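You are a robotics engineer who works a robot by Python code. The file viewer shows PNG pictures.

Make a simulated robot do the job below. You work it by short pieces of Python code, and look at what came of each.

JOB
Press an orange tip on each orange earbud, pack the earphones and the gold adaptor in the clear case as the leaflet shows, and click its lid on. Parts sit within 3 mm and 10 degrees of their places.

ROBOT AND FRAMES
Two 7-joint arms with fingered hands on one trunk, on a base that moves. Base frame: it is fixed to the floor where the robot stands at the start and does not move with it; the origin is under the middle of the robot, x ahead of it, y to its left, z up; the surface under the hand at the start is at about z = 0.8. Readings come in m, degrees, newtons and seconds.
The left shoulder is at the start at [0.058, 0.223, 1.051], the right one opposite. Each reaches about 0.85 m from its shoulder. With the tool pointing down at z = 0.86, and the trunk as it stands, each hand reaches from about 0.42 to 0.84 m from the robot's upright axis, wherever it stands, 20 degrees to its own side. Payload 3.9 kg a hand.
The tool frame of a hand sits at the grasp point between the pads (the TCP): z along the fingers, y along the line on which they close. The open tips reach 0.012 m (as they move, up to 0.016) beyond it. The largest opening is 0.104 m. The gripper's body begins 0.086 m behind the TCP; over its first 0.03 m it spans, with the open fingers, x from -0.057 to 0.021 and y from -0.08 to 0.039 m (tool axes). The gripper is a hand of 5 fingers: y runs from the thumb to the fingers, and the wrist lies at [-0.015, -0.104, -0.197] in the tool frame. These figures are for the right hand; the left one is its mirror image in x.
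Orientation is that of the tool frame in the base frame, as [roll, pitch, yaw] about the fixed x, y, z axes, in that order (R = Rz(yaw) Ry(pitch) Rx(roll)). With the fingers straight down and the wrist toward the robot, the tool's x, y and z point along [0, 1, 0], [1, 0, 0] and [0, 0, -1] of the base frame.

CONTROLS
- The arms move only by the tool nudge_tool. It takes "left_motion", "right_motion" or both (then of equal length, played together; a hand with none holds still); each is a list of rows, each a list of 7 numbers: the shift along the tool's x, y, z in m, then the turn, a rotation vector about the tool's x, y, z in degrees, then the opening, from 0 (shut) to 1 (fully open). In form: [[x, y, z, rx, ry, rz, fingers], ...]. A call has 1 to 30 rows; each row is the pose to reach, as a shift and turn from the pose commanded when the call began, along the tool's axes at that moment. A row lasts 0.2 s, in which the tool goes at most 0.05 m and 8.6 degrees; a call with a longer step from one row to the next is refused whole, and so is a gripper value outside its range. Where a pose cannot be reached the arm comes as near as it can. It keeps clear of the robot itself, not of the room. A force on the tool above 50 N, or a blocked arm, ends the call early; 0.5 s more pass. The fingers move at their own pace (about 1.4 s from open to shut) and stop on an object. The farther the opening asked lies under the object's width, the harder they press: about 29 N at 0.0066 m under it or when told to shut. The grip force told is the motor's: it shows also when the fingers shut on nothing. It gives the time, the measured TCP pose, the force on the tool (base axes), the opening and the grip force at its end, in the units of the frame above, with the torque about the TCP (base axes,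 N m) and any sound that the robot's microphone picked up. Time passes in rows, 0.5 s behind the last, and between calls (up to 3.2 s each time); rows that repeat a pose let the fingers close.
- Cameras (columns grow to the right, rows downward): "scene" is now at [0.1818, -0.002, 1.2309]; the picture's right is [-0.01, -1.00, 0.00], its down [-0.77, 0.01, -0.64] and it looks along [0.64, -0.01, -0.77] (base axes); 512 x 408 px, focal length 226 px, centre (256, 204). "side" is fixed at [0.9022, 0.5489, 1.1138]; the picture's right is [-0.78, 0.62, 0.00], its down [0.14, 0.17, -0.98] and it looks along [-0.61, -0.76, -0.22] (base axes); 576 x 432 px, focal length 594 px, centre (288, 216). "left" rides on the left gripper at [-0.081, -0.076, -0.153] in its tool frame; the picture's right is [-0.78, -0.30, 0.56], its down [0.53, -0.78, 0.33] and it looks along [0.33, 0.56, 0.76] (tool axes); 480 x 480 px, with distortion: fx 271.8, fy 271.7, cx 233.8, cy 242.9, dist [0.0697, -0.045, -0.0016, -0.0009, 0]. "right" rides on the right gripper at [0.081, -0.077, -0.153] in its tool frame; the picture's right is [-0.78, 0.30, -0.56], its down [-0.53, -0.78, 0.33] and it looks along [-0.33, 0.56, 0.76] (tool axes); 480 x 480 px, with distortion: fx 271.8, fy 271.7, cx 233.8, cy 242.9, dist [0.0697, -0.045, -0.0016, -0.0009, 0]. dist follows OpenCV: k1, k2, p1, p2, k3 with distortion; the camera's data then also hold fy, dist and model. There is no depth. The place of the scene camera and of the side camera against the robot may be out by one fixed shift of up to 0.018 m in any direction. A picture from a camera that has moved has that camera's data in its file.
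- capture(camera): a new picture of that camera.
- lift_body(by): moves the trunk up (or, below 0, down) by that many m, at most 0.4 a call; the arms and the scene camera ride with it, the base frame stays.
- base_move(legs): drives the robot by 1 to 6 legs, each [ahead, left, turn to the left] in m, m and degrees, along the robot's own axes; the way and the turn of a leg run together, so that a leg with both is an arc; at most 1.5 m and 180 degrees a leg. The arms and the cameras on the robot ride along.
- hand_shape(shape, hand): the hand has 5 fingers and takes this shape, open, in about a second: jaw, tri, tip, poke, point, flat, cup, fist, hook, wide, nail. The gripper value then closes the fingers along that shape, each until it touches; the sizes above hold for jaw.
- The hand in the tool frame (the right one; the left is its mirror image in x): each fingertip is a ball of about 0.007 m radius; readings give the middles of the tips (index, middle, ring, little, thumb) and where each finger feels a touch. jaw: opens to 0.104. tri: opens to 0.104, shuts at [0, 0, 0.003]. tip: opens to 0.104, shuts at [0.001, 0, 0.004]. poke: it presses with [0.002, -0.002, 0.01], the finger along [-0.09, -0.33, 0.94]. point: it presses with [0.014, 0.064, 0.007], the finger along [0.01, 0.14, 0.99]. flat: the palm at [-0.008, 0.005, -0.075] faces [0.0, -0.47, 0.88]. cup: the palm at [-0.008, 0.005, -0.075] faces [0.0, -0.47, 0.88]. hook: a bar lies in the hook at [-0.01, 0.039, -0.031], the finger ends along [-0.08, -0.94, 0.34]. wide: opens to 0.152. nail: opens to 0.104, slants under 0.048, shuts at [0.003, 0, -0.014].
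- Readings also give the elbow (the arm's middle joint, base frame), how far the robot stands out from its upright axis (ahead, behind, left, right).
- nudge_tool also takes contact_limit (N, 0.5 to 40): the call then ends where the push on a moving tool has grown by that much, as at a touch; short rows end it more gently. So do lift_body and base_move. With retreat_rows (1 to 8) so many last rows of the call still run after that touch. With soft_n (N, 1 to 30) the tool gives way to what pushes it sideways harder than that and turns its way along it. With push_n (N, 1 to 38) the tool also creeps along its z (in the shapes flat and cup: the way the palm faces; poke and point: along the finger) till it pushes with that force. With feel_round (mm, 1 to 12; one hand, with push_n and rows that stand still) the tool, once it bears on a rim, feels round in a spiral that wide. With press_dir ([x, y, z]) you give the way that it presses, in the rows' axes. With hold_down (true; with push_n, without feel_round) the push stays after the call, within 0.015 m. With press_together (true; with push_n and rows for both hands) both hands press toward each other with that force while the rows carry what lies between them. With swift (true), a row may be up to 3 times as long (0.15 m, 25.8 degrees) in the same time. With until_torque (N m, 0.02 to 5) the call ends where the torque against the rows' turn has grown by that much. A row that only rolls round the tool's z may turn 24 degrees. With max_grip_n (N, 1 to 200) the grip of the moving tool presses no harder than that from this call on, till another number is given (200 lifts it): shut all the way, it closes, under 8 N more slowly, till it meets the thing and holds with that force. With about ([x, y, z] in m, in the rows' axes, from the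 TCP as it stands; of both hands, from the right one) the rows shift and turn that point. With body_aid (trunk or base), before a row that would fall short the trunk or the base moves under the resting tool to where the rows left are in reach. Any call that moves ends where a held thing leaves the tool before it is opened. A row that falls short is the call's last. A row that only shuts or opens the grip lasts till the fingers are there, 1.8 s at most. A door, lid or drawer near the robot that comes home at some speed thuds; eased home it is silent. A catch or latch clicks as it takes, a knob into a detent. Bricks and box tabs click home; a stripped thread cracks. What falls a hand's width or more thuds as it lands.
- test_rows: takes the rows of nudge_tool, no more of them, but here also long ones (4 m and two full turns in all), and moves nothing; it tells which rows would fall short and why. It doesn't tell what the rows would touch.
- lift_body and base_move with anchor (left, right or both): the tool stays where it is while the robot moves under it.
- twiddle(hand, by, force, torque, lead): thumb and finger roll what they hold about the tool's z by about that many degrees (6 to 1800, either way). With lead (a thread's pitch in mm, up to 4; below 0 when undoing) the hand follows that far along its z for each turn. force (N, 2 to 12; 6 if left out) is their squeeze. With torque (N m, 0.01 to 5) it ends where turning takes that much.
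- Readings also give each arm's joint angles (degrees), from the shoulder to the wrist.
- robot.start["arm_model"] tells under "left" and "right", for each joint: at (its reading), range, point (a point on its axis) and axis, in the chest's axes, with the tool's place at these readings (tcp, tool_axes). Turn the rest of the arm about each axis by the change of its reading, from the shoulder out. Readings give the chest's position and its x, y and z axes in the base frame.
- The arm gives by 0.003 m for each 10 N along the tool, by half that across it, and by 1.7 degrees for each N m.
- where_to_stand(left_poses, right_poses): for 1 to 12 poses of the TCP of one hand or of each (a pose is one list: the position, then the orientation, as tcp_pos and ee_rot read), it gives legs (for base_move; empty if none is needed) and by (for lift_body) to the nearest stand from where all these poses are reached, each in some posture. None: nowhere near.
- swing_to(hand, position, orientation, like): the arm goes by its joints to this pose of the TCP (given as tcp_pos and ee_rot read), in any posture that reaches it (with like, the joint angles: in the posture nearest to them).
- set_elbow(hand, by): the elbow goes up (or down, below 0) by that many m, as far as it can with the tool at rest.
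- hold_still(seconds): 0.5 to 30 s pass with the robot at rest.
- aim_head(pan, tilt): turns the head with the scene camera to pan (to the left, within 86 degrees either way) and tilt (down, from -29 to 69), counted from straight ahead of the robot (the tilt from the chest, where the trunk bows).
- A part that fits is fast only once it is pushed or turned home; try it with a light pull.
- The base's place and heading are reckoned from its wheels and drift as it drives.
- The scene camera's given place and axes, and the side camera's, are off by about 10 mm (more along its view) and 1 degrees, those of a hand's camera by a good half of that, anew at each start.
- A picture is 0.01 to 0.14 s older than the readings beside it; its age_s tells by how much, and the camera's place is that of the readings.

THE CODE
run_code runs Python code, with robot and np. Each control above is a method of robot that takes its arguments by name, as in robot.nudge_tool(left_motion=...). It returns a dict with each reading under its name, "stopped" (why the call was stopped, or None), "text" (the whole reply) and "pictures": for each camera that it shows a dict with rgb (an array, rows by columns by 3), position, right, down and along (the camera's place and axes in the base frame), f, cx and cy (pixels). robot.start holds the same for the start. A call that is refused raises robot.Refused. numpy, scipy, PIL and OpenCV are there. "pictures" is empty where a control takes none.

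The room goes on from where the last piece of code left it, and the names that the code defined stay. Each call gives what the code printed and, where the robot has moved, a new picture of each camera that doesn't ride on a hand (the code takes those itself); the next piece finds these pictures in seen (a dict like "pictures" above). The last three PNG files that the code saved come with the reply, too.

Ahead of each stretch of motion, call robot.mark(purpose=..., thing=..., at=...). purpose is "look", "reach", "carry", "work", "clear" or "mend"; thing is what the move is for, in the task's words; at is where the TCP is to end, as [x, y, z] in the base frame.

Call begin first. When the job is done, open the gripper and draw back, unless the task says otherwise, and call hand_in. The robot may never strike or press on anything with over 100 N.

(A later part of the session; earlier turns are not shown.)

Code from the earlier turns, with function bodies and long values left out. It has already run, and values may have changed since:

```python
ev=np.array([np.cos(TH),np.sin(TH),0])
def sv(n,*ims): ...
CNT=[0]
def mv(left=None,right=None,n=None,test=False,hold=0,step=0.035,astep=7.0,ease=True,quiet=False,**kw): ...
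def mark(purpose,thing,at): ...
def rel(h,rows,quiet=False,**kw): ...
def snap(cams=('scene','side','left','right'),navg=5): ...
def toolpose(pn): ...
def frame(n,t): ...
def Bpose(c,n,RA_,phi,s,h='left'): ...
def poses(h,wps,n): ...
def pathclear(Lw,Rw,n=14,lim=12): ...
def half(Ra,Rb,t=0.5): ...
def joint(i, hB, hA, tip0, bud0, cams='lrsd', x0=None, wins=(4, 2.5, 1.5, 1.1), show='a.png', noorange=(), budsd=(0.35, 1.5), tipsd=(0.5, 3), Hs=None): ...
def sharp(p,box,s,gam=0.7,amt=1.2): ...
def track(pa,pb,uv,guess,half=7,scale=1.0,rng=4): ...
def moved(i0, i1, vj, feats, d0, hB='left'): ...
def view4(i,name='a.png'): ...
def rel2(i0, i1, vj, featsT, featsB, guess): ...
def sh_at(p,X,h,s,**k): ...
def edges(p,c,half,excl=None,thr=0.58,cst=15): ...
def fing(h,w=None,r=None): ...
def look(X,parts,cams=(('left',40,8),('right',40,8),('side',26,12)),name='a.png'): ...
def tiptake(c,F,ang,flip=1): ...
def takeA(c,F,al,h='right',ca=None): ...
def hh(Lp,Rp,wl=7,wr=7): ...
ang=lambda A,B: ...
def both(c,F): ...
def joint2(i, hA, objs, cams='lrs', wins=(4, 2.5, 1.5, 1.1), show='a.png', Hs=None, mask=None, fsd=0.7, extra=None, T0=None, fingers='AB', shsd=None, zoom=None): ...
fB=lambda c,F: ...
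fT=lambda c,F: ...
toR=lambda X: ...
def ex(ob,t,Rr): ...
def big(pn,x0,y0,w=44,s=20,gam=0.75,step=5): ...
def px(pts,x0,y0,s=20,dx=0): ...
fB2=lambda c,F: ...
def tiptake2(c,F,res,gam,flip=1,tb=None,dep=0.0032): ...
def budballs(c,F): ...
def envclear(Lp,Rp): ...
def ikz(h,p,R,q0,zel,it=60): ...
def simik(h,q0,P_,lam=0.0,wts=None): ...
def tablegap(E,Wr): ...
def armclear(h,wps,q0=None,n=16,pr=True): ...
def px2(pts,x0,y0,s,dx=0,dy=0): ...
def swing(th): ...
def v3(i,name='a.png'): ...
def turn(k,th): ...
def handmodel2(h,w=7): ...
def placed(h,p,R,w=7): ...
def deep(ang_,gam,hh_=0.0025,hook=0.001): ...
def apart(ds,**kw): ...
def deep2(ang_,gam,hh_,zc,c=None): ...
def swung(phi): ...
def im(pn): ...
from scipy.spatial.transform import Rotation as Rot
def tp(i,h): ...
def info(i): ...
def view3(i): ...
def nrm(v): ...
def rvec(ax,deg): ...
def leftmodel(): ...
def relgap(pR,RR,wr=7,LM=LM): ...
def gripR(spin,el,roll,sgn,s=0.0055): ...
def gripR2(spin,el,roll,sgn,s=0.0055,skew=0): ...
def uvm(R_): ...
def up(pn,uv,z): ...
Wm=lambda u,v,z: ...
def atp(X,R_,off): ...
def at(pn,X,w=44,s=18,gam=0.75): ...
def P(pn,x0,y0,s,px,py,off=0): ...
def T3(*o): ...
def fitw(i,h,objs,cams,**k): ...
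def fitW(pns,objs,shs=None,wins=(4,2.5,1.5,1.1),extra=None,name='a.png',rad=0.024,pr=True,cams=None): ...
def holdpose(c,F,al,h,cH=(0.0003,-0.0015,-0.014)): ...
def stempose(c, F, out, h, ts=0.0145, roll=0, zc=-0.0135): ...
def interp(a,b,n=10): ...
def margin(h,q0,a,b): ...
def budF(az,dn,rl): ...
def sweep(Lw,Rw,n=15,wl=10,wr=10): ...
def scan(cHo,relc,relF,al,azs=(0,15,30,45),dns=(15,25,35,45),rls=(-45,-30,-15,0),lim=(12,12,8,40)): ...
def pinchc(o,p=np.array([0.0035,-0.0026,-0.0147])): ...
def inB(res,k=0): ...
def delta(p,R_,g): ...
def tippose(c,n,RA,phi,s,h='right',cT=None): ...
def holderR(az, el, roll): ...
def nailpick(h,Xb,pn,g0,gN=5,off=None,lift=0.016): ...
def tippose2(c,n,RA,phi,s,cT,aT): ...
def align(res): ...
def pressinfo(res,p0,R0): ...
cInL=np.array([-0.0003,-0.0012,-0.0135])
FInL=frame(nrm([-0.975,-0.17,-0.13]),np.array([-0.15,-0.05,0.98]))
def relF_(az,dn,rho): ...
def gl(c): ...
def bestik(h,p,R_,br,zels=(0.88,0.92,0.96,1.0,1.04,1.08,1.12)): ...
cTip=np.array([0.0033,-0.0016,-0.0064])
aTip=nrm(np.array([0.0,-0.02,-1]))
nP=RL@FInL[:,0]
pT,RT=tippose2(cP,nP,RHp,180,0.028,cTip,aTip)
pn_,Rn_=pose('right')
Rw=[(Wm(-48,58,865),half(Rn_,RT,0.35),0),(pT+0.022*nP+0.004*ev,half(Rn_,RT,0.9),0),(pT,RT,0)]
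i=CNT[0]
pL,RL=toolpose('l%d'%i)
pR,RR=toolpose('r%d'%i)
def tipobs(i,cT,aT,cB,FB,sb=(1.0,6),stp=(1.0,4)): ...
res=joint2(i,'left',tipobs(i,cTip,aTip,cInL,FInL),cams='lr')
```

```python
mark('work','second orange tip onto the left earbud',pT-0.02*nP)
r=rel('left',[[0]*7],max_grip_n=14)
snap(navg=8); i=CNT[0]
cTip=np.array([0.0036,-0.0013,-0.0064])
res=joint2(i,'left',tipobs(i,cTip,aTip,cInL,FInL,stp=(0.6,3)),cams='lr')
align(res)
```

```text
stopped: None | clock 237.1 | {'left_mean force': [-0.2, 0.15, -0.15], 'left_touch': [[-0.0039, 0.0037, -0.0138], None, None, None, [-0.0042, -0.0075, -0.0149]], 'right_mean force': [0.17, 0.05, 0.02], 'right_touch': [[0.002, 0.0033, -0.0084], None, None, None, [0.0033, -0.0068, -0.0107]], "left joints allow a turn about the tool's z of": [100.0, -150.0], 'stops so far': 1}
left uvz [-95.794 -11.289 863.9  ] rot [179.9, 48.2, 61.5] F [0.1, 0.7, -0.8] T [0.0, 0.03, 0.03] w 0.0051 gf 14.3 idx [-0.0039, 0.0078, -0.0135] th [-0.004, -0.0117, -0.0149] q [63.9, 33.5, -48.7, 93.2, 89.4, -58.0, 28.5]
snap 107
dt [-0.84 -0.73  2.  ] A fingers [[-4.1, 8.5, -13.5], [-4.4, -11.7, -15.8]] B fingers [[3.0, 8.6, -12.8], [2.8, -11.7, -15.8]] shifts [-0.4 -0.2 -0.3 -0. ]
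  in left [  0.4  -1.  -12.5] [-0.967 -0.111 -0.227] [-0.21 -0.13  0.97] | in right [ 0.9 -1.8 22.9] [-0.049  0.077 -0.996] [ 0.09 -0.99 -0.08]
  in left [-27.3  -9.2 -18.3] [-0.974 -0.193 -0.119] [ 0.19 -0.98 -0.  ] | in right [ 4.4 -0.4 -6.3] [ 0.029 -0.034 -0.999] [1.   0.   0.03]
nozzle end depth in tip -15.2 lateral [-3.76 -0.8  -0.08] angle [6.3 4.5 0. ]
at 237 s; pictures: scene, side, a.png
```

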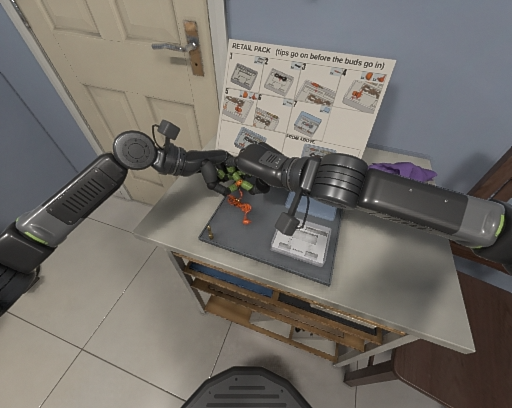

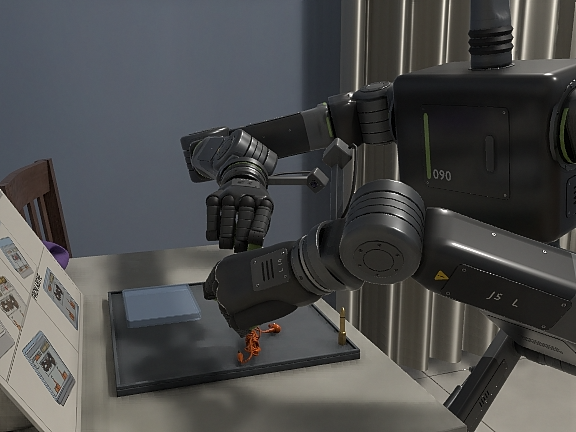

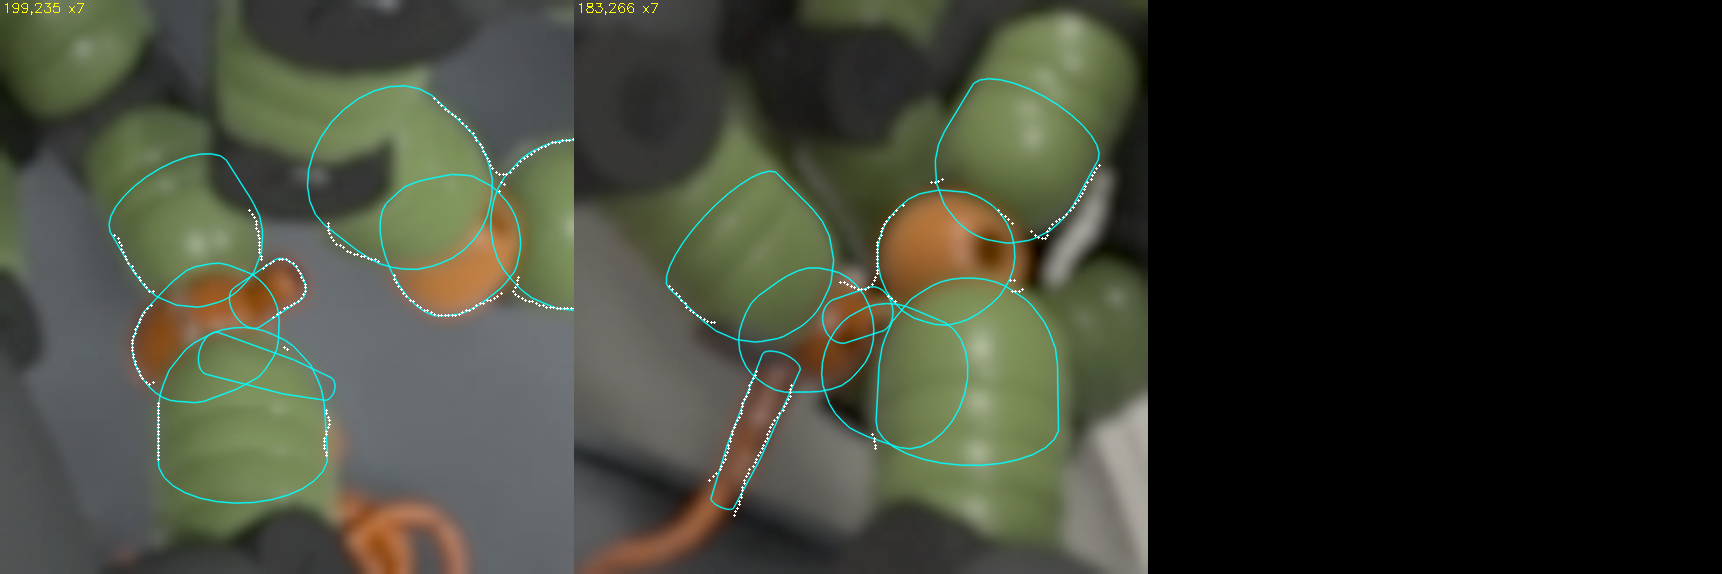

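```python
def lineup(res,cT,gap,kang=0.7,aT=None):
    cb,Fb=inB(res,0); ct,Ft=inB(res,1); e=cb+0.0142*Fb[:,0]; a=Ft[:,0] if aT is None else aT
    w=np.cross(a,Fb[:,0])*kang; n2=Rot.from_rotvec(w).as_matrix()@a
    return e+gap*n2-cT,np.degrees(w)
cTip=np.array([0.0038,-0.0009,-0.0064])
d,w=lineup(res,cTip,0.0035,0.7,nrm(np.array([0.02,-0.025,-1])))
print(d*1000,w)
r=rel('right',[[d[0]*0.8,d[1]*0.8,d[2]*0.4,*(w*0.7),0],[d[0],d[1],d[2]*0.8,*w,0],[*d,*w,0]],about=[float(x) for x in cTip])
snap(navg=8); i=CNT[0]
cInL2,FInL2=[x for x in res['ob'][0] if not callable(x)][:2]
res=joint2(i,'left',tipobs(i,cTip,aTip,cInL2,FInL2,stp=(0.6,3)),cams='lr')
align(res)
sv('b.png',big('l%d'%i,200,245,70,13,gam=0.7),big('r%d'%i,195,270,70,13,gam=0.7))
```

```text
[-3.69   0.366 11.667] [4.079 2.77  0.012]
stopped: None | clock 238.2 | {'left_touch': [[-0.0042, 0.0037, -0.0141], None, None, None, [-0.0043, -0.0059, -0.0153]], 'right_touch': [[0.0035, 0.0039, -0.0093], None, None, None, [0.003, -0.0071, -0.01]], "right joints allow a turn about the tool's z of": [100.0, -10.0], 'stops so far': 1}
right uvz [-98.282  -8.381 882.9  ] rot [151.0, 4.5, 146.4] F [-0.8, 0.5, -0.8] T [0.01, -0.01, 0.03] w 0.0063 gf 6.4 idx [0.0038, 0.009, -0.0123] th [0.0031, -0.012, -0.0155] q [86.5, 40.0, -82.1, 110.9, 51.6, -30.8, 26.7]
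snap 108
dt [-0.63 -0.05  1.55] A fingers [[-3.8, 7.8, -13.1], [-4.8, -9.9, -16.1]] B fingers [[3.1, 8.6, -13.0], [2.5, -11.7, -15.7]] shifts [-0.5 -0.  -0.4 -0.1]
  in left [  0.5  -1.  -13. ] [-0.969 -0.098 -0.226] [-0.21 -0.14  0.97] | in right [ 5.1  0.8 10.8] [-0.016  0.002 -1.   ] [ 0.1  -0.99 -0.  ]
  in left [-17.   -2.6 -16. ] [-0.976 -0.127 -0.178] [ 0.13 -0.99 -0.01] | in right [ 4.5 -0.2 -7. ] [ 0.011 -0.048 -0.999] [1.   0.   0.01]
nozzle end depth in tip -3.7 lateral [ 0.32  0.84 -0.04] angle [ 2.8  1.6 -0. ]
at 238 s; pictures: scene, side, a.png, b.png
```

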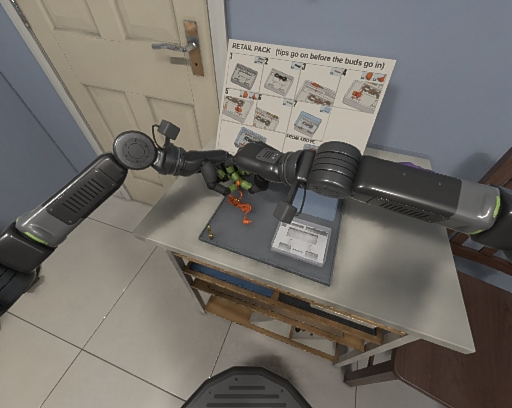

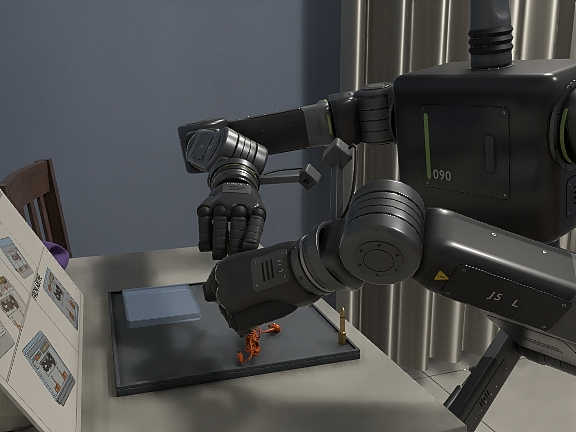

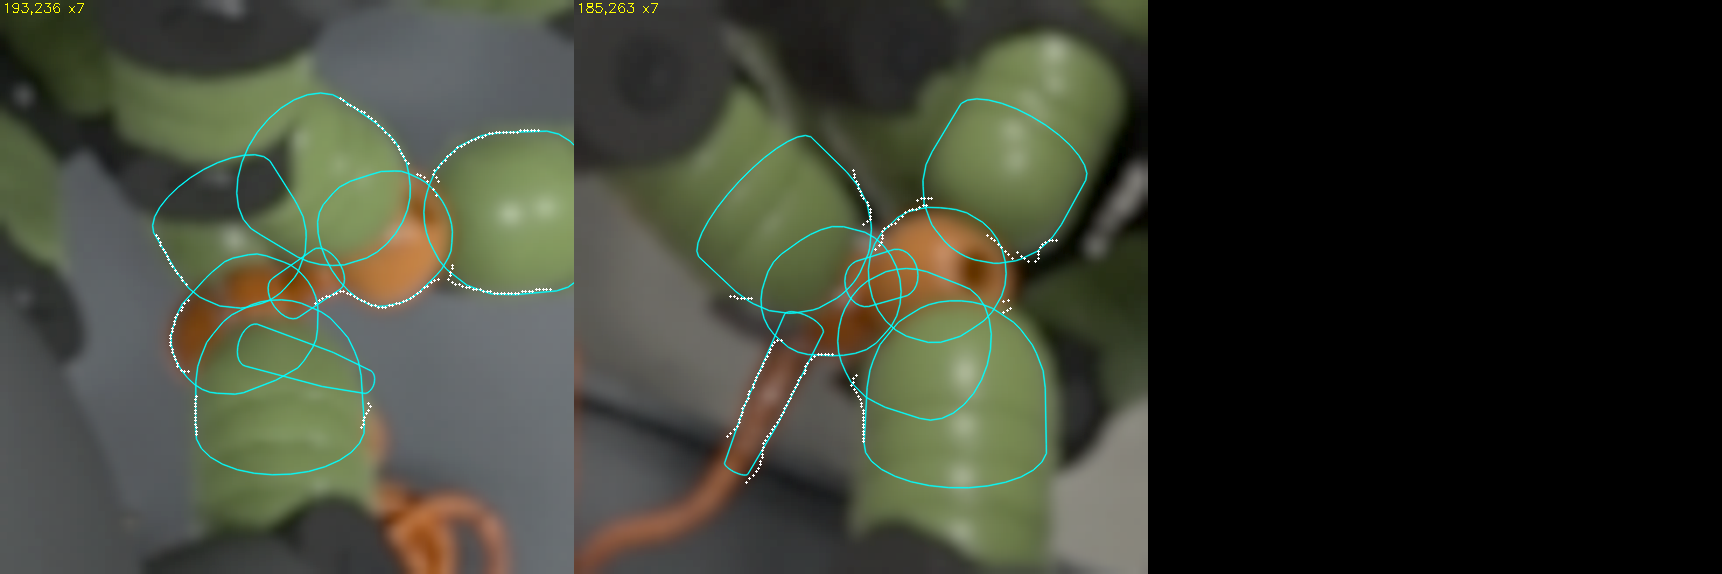

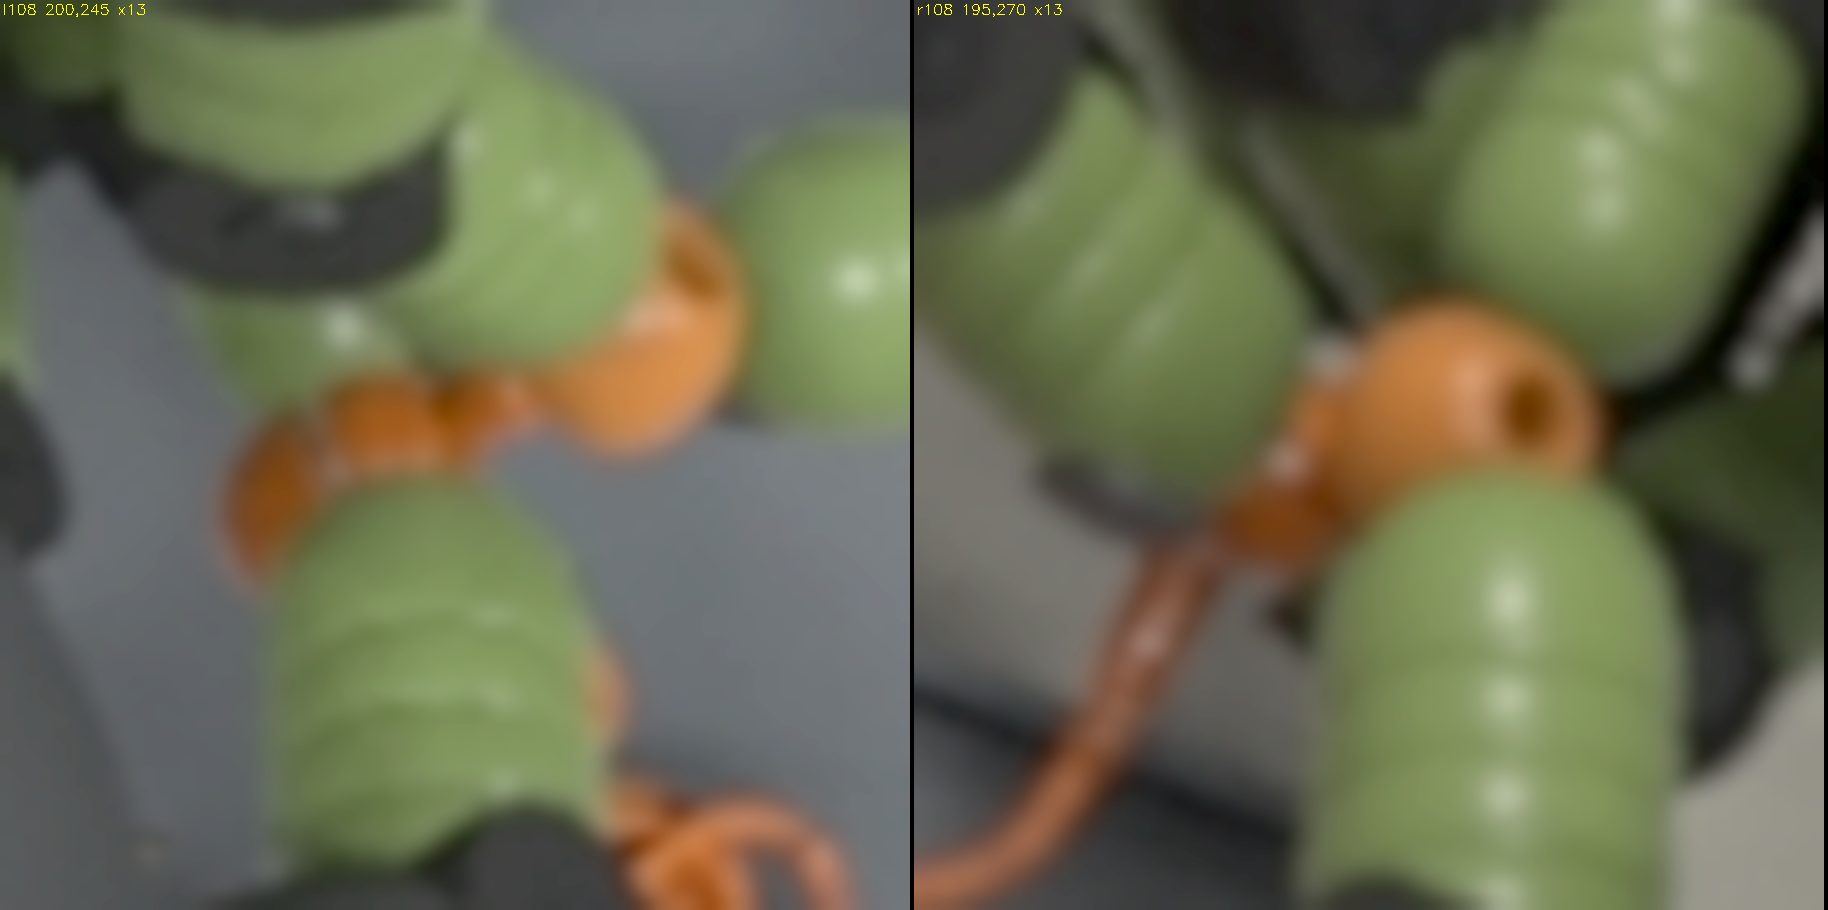

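```python
res108=res
res107=joint2(107,'left',tipobs(107,cTip,aTip,cInL2,FInL2,stp=(0.6,3)),cams='lr',show=None)
cb,Fb=inB(res107,0); e=cb+0.0142*Fb[:,0]
p7,R7=toolpose('r107'); p8,R8=toolpose('r108'); l7,L7=toolpose('l107'); l8,L8=toolpose('l108')
ew=p7+R7@e; ew=l8+L8@(L7.T@(ew-l7))
print('nozzle end in R at 108 from 107',R8.T@(ew-p8)*1000, 'tip',inB(res107,1)[0]*1000)
cb,Fb=inB(res108,0); print('from 108',(cb+0.0142*Fb[:,0])*1000,'tip',inB(res108,1)[0]*1000)
```

```text
dt [-0.81 -0.76  1.97] A fingers [[-4.1, 8.5, -13.5], [-4.4, -11.7, -15.8]] B fingers [[3.0, 8.6, -12.8], [2.8, -11.7, -15.8]] shifts [-0.4 -0.1 -0.3 -0. ]
  in left [  0.5  -0.9 -12.4] [-0.966 -0.115 -0.233] [-0.22 -0.14  0.97] | in right [ 0.8 -1.9 23. ] [-0.046  0.082 -0.996] [ 0.1  -0.99 -0.09]
  in left [-27.2  -9.2 -18.4] [-0.975 -0.191 -0.114] [ 0.19 -0.98 -0.  ] | in right [ 4.4 -0.4 -6.3] [ 0.028 -0.039 -0.999] [1.   0.   0.03]
nozzle end in R at 108 from 107 [ 4.302  0.838 -3.122] tip [ 4.425 -0.35  -6.322]
from 108 [ 4.824  0.838 -3.421] tip [ 4.542 -0.175 -7.031]
at 238 s; pictures: none, as the robot has not moved
```

```python
p0,Rq=toolpose('r108')
lx,ly=0.0004,0.0012
r=rel('right',[[lx,ly,0.0012,0,0,0,0],[lx,ly,0.003,0,0,0,0],[lx,ly,0.005,0,0,0,0],[lx,ly,0.007,0,0,0,0],[lx,ly,0.0085,0,0,0,0]],contact_limit=2.2)
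res,p1,R1=pressinfo(res108,p0,Rq)
```

```text
stopped: stopped in row 5 (right hand): the force on the tool changed by as much as was asked; the commanded pose now lies on the row's line, as far along as the tool got | clock 239.9 | {'left_touch': [[-0.004, 0.0041, -0.0144], None, None, None, [-0.0046, -0.0057, -0.015]], 'right_touch': [[0.0027, 0.0035, -0.0091], None, None, None, [0.003, -0.0071, -0.0098]], "right joints allow a turn about the tool's z of": [100.0, -10.0], 'stops so far': 1, 'stopped in row 5 (right hand)': "the force on the tool changed by as much as was asked; the commanded pose now lies on the row's line, as far along as the tool got"}
right uvz [-103.28    -8.452  878.3  ] rot [151.0, 4.5, 146.4] F [-0.3, 0.1, -1.1] T [-0.01, 0.0, 0.0] w 0.0059 gf 6.0 idx [0.0038, 0.0091, -0.0137] th [0.0026, -0.0114, -0.0143] q [85.8, 39.3, -82.1, 110.1, 50.9, -30.5, 26.6]
snap 109
went [0.41  0.917 5.177] F_R [ 0.392 -0.593  0.897] []
dt [-1.07 -0.45  1.46] A fingers [[-4.2, 7.9, -13.4], [-4.4, -10.0, -15.7]] B fingers [[3.6, 8.9, -13.5], [2.1, -11.6, -14.8]] shifts [-0.1  0.  -0.1 -0.1]
  in left [  0.1  -1.5 -13.3] [-0.961 -0.179 -0.21 ] [-0.19 -0.1   0.98] | in right [5.  0.6 6. ] [ 0.066 -0.014 -0.998] [ 0.06 -1.    0.02]
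  in left [-12.8  -2.1 -15.4] [-0.979 -0.128 -0.157] [ 0.13 -0.99 -0.01] | in right [ 4.1 -0.3 -7. ] [ 0.013 -0.067 -0.998] [ 1.   -0.    0.01]
nozzle end depth in tip 1.2 lateral [ 1.89  0.76 -0.03] angle [ 3.  -3.   0.2]
at 240 s; pictures: scene, side, a.png, b.png
```

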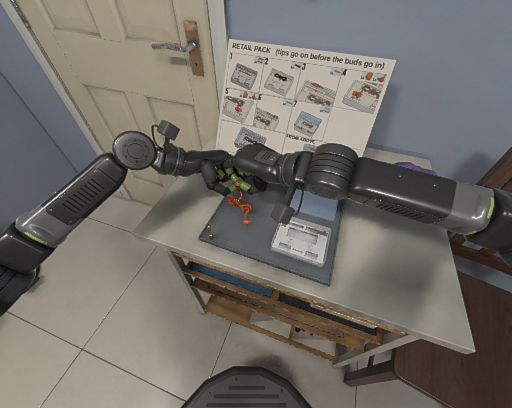

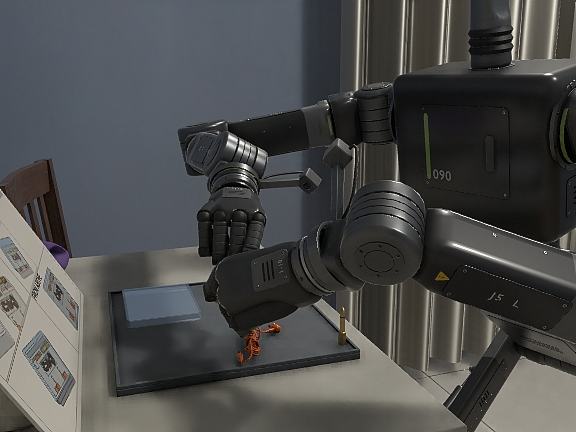

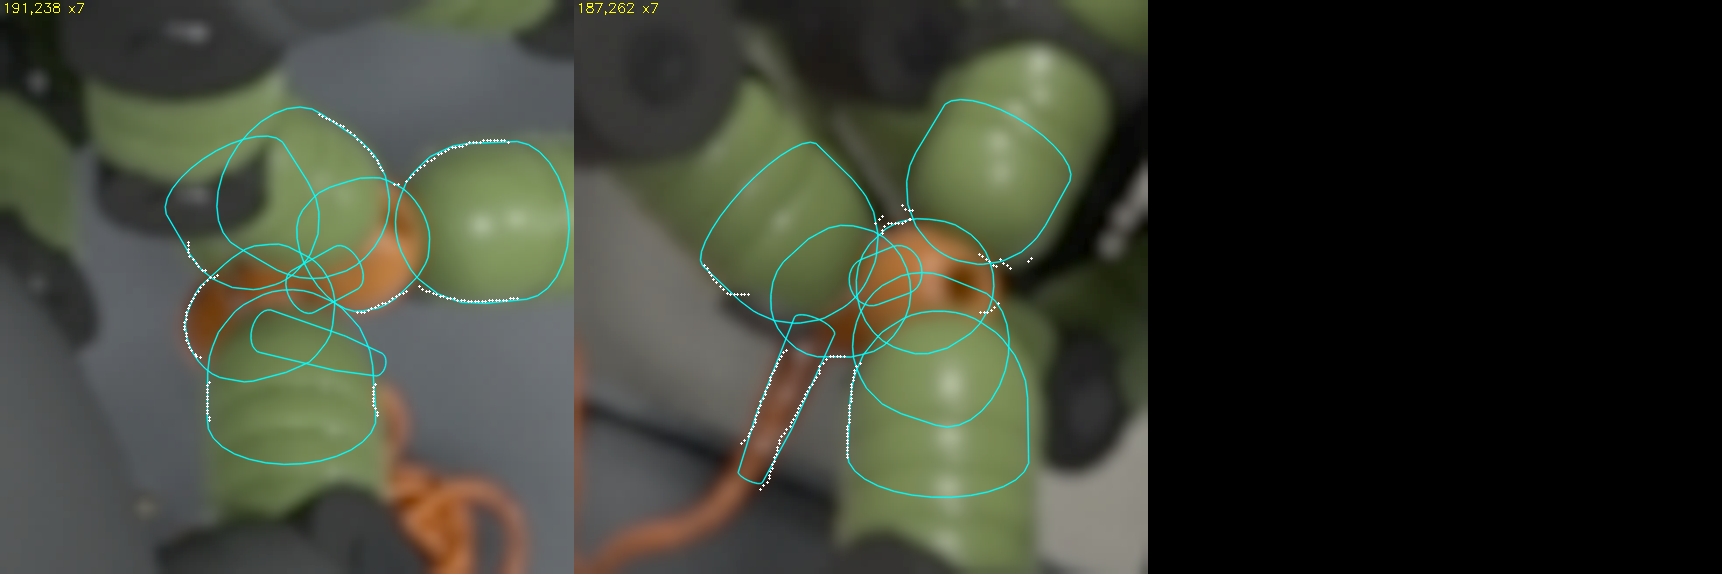

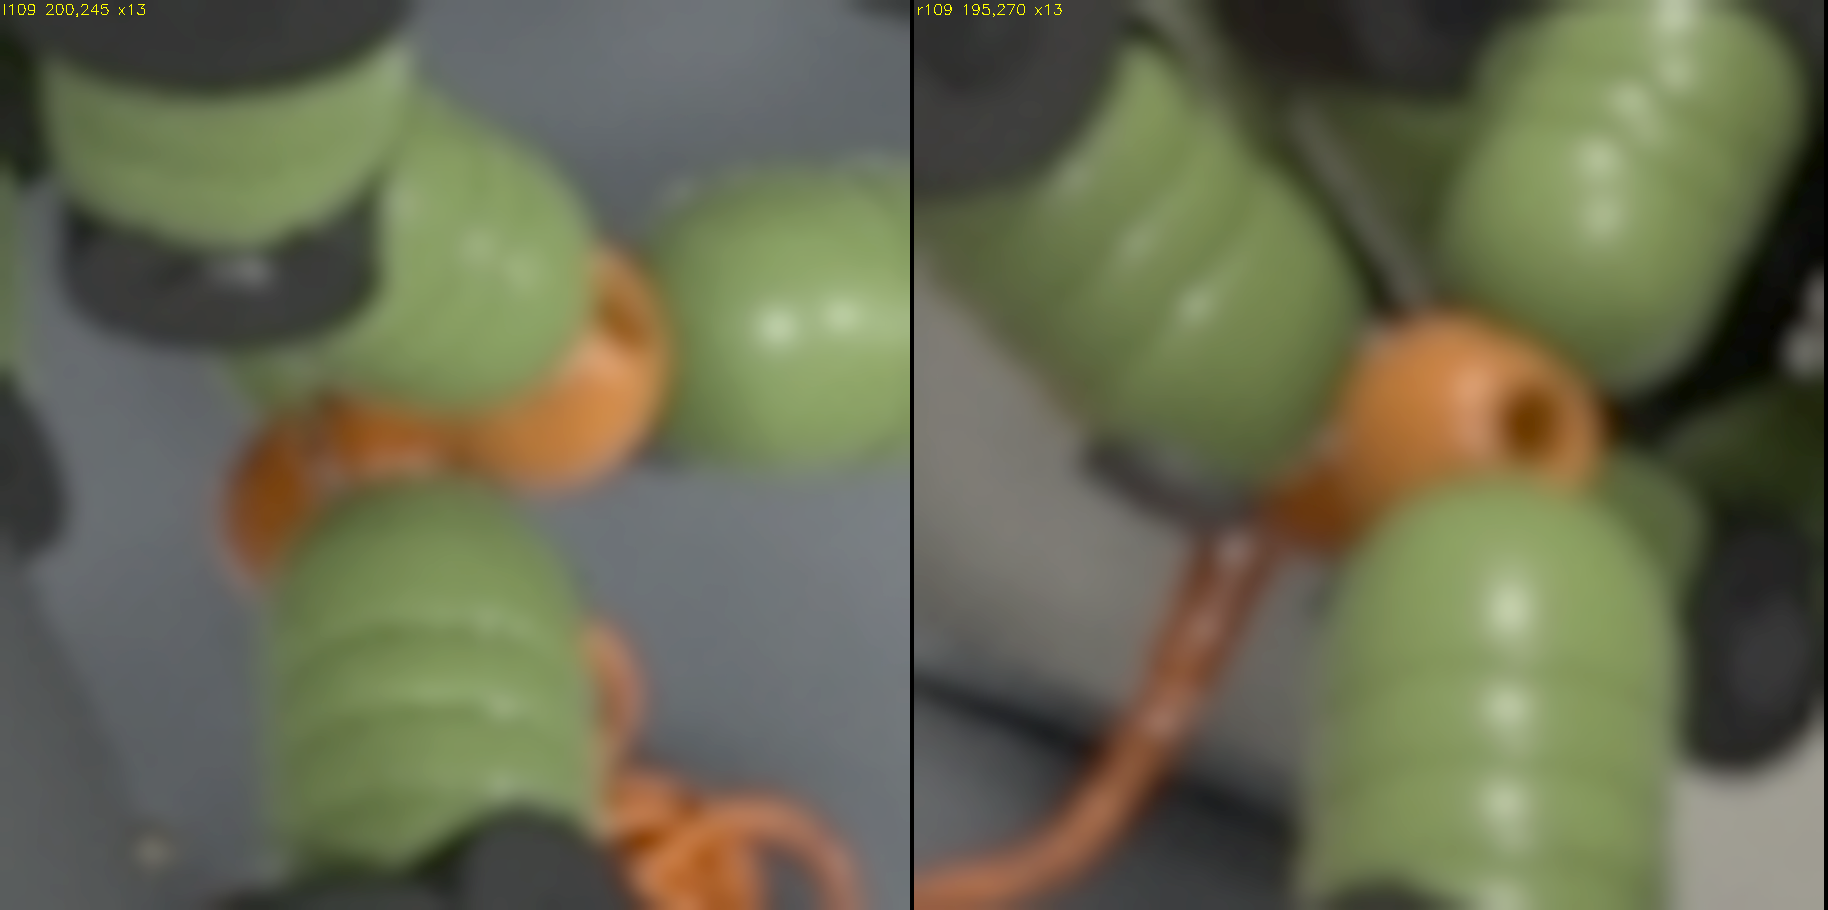

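```python
r=rel('right',[[0]*7]*4,max_grip_n=11,push_n=3.5)
res,p1,R1=pressinfo(res,p1,R1)
pL,RL=toolpose('l%d'%CNT[0]); print('F on L in R',R1.T@np.array(r['left_mean force']))
```

```text
stopped: None | clock 240.9 | {'left_mean force': [1.01, 1.69, -0.69], 'left_touch': [[-0.0038, 0.0047, -0.0123], None, None, None, [-0.0018, -0.0053, -0.0152]], 'right_mean force': [-1.38, -1.35, 0.66], 'right_touch': [[0.0034, 0.0041, -0.0093], None, None, None, [0.0058, -0.0075, -0.0083]], "right joints allow a turn about the tool's z of": [100.0, -10.0], 'stops so far': 1}
right uvz [-103.903   -7.085  875.5  ] rot [150.8, 4.6, 146.4] F [-0.8, -0.5, 2.1] T [-0.01, -0.01, 0.05] w 0.005 gf 10.8 idx [0.0056, 0.0074, -0.013] th [0.0026, -0.0114, -0.0143] q [85.5, 39.0, -82.1, 109.8, 50.7, -30.3, 26.6]
snap 110
went [-1.387  0.251  3.635] F_R [ 0.352 -1.314 -1.521] []
dt [-0.24 -1.47  0.94] A fingers [[-3.4, 9.4, -12.4], [-2.6, -10.7, -15.5]] B fingers [[4.7, 7.4, -13.3], [2.3, -11.8, -14.6]] shifts [-0.  -0.  -0.3 -0.2]
  in left [  1.2  -1.1 -13.2] [-0.945 -0.241 -0.223] [-0.2  -0.12  0.97] | in right [4.7 0.4 5.2] [ 0.129 -0.002 -0.992] [ 0.08 -1.    0.01]
  in left [-11.   -2.8 -14.9] [-0.979 -0.138 -0.15 ] [ 0.14 -0.99 -0.01] | in right [ 5.  -0.7 -7.2] [ 0.021 -0.076 -0.997] [1.   0.   0.02]
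nozzle end depth in tip 1.6 lateral [ 1.56  1.21 -0.06] angle [ 4.2 -6.1  0.6]
F on L in R [0.145 1.388 1.551]
at 241 s; pictures: scene, side, a.png, b.png
```

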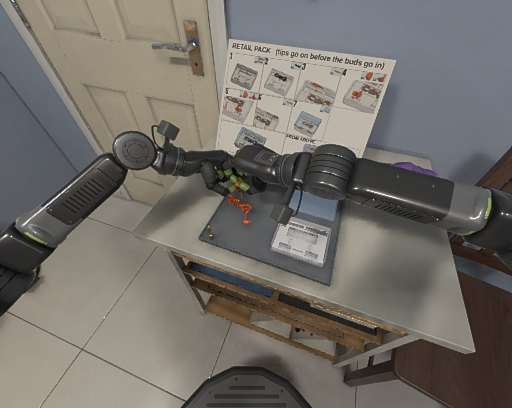

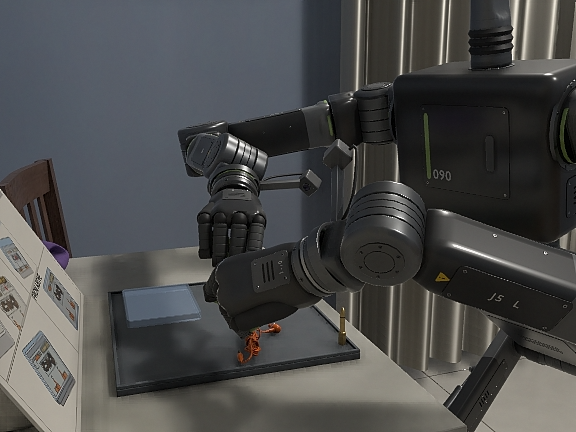

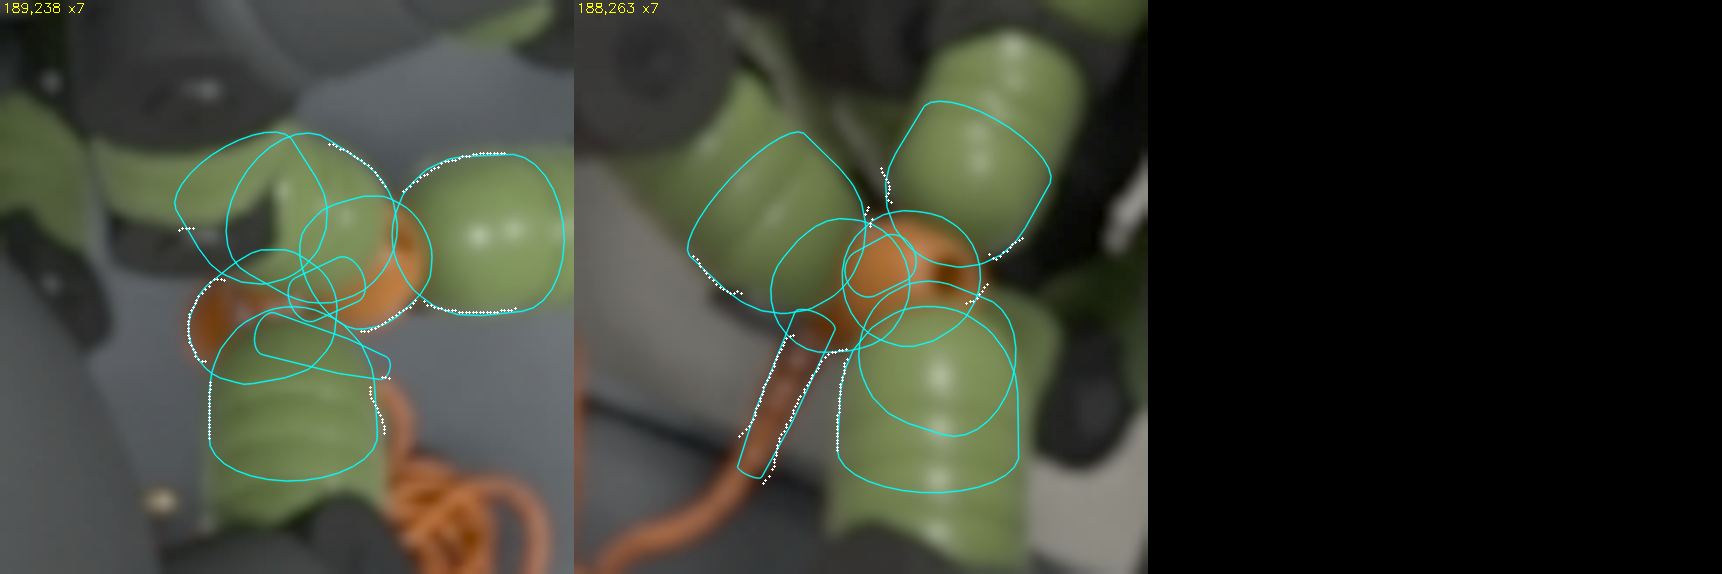

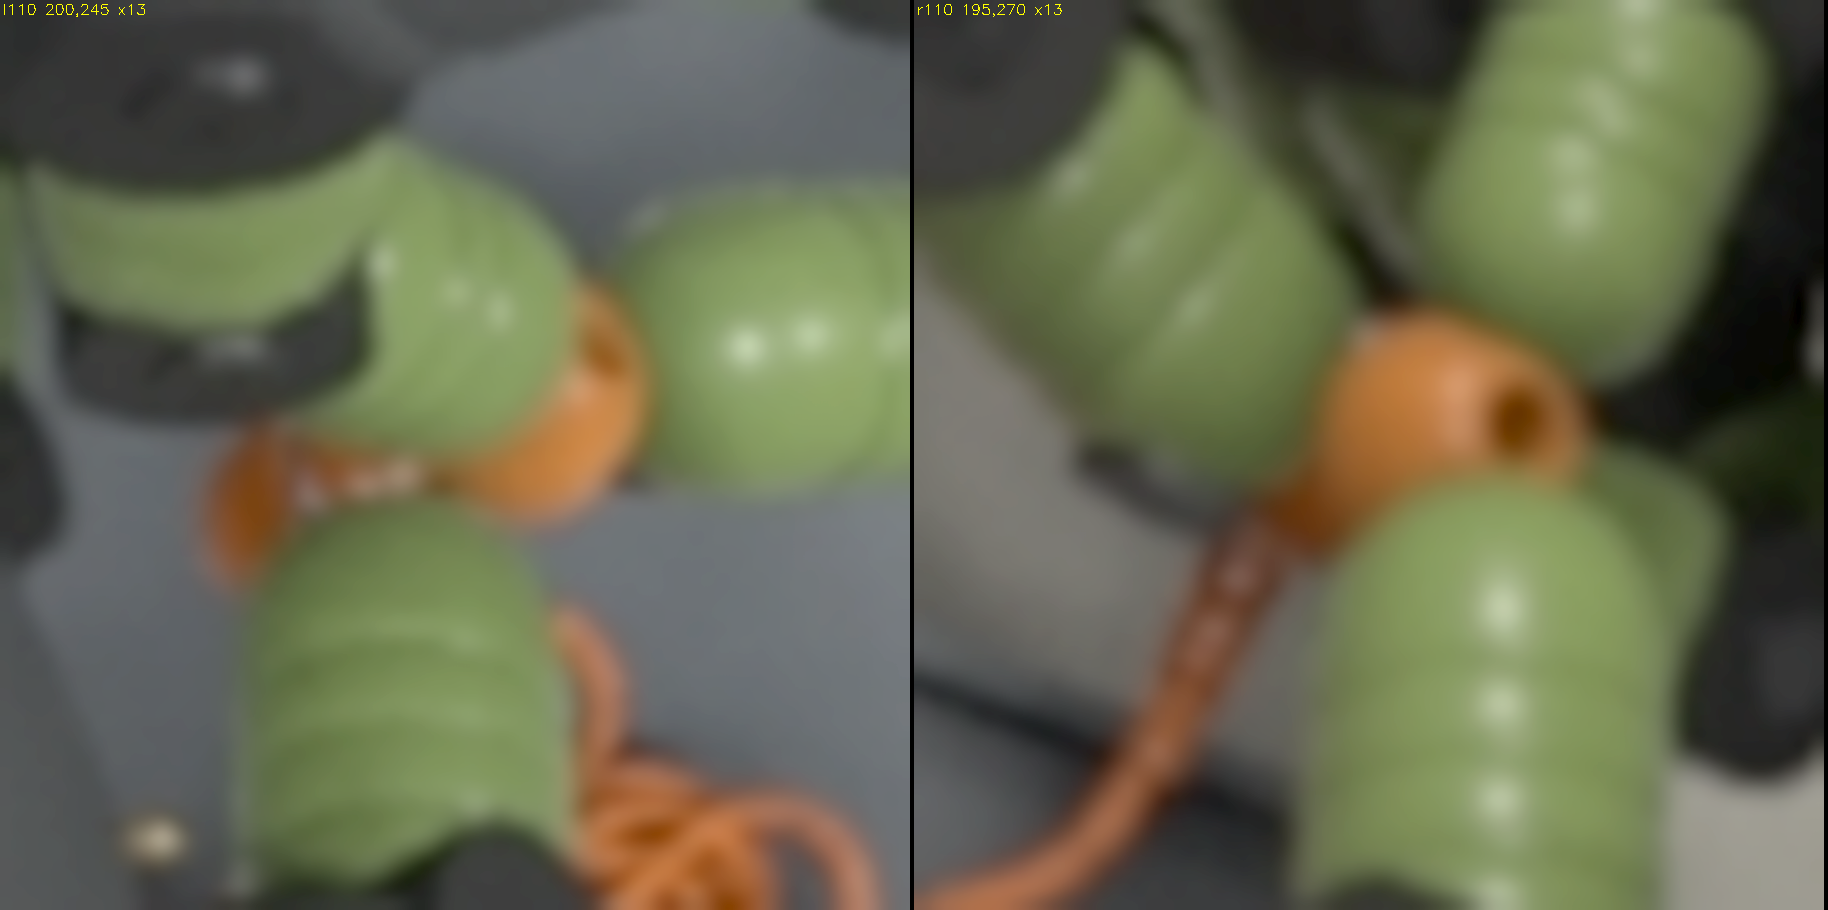

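```python
r=rel('right',[[0.0008,-0.0011,0,0,0,0,0]]*5,max_grip_n=12,push_n=5)
res,p1,R1=pressinfo(res,p1,R1)
print('F on L in R',R1.T@np.array(r['left_mean force']))
```

```text
stopped: None | clock 242.0 | {'left_mean force': [1.8, 1.2, -2.68], 'left_touch': [[-0.003, 0.0054, -0.0134], None, None, None, [-0.0011, -0.006, -0.0146]], 'right_mean force': [-1.97, -1.13, 2.88], 'right_touch': [[0.0031, 0.0044, -0.0099], None, None, None, [0.0029, -0.0064, -0.0104]], "right joints allow a turn about the tool's z of": [100.0, -10.0], 'stops so far': 1}
right uvz [-104.498   -8.058  874.4  ] rot [150.8, 4.7, 146.2] F [-1.7, -0.9, 2.9] T [0.03, 0.0, -0.04] w 0.0055 gf 11.8 idx [0.0036, 0.0082, -0.0141] th [0.0026, -0.0114, -0.0143] q [85.1, 38.9, -82.0, 109.9, 50.0, -30.4, 26.8]
snap 111
went [ 0.507 -1.508  1.284] F_R [ 0.78  -0.334 -3.568] []
dt [ 0.57 -1.91  0.67] A fingers [[-3.4, 9.4, -12.4], [-2.2, -10.8, -15.4]] B fingers [[3.2, 7.5, -13.8], [2.0, -11.7, -14.8]] shifts [ 0.1 -0.  -0.2 -0.3]
  in left [  1.8  -0.7 -13.2] [-0.95  -0.263 -0.166] [-0.14 -0.11  0.98] | in right [3.3 1.2 3.8] [ 0.147 -0.057 -0.987] [ 0.08 -0.99  0.07]
  in left [-10.4  -3.4 -14.5] [-0.978 -0.146 -0.148] [ 0.15 -0.99 -0.01] | in right [ 4.5 -0.3 -8.6] [ 0.027 -0.076 -0.997] [1.   0.   0.03]
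nozzle end depth in tip 1.6 lateral [ 0.83  0.85 -0.04] angle [ 1.  -6.9  0.6]
F on L in R [-0.616  0.407  3.364]
at 242 s; pictures: scene, side, a.png, b.png
```

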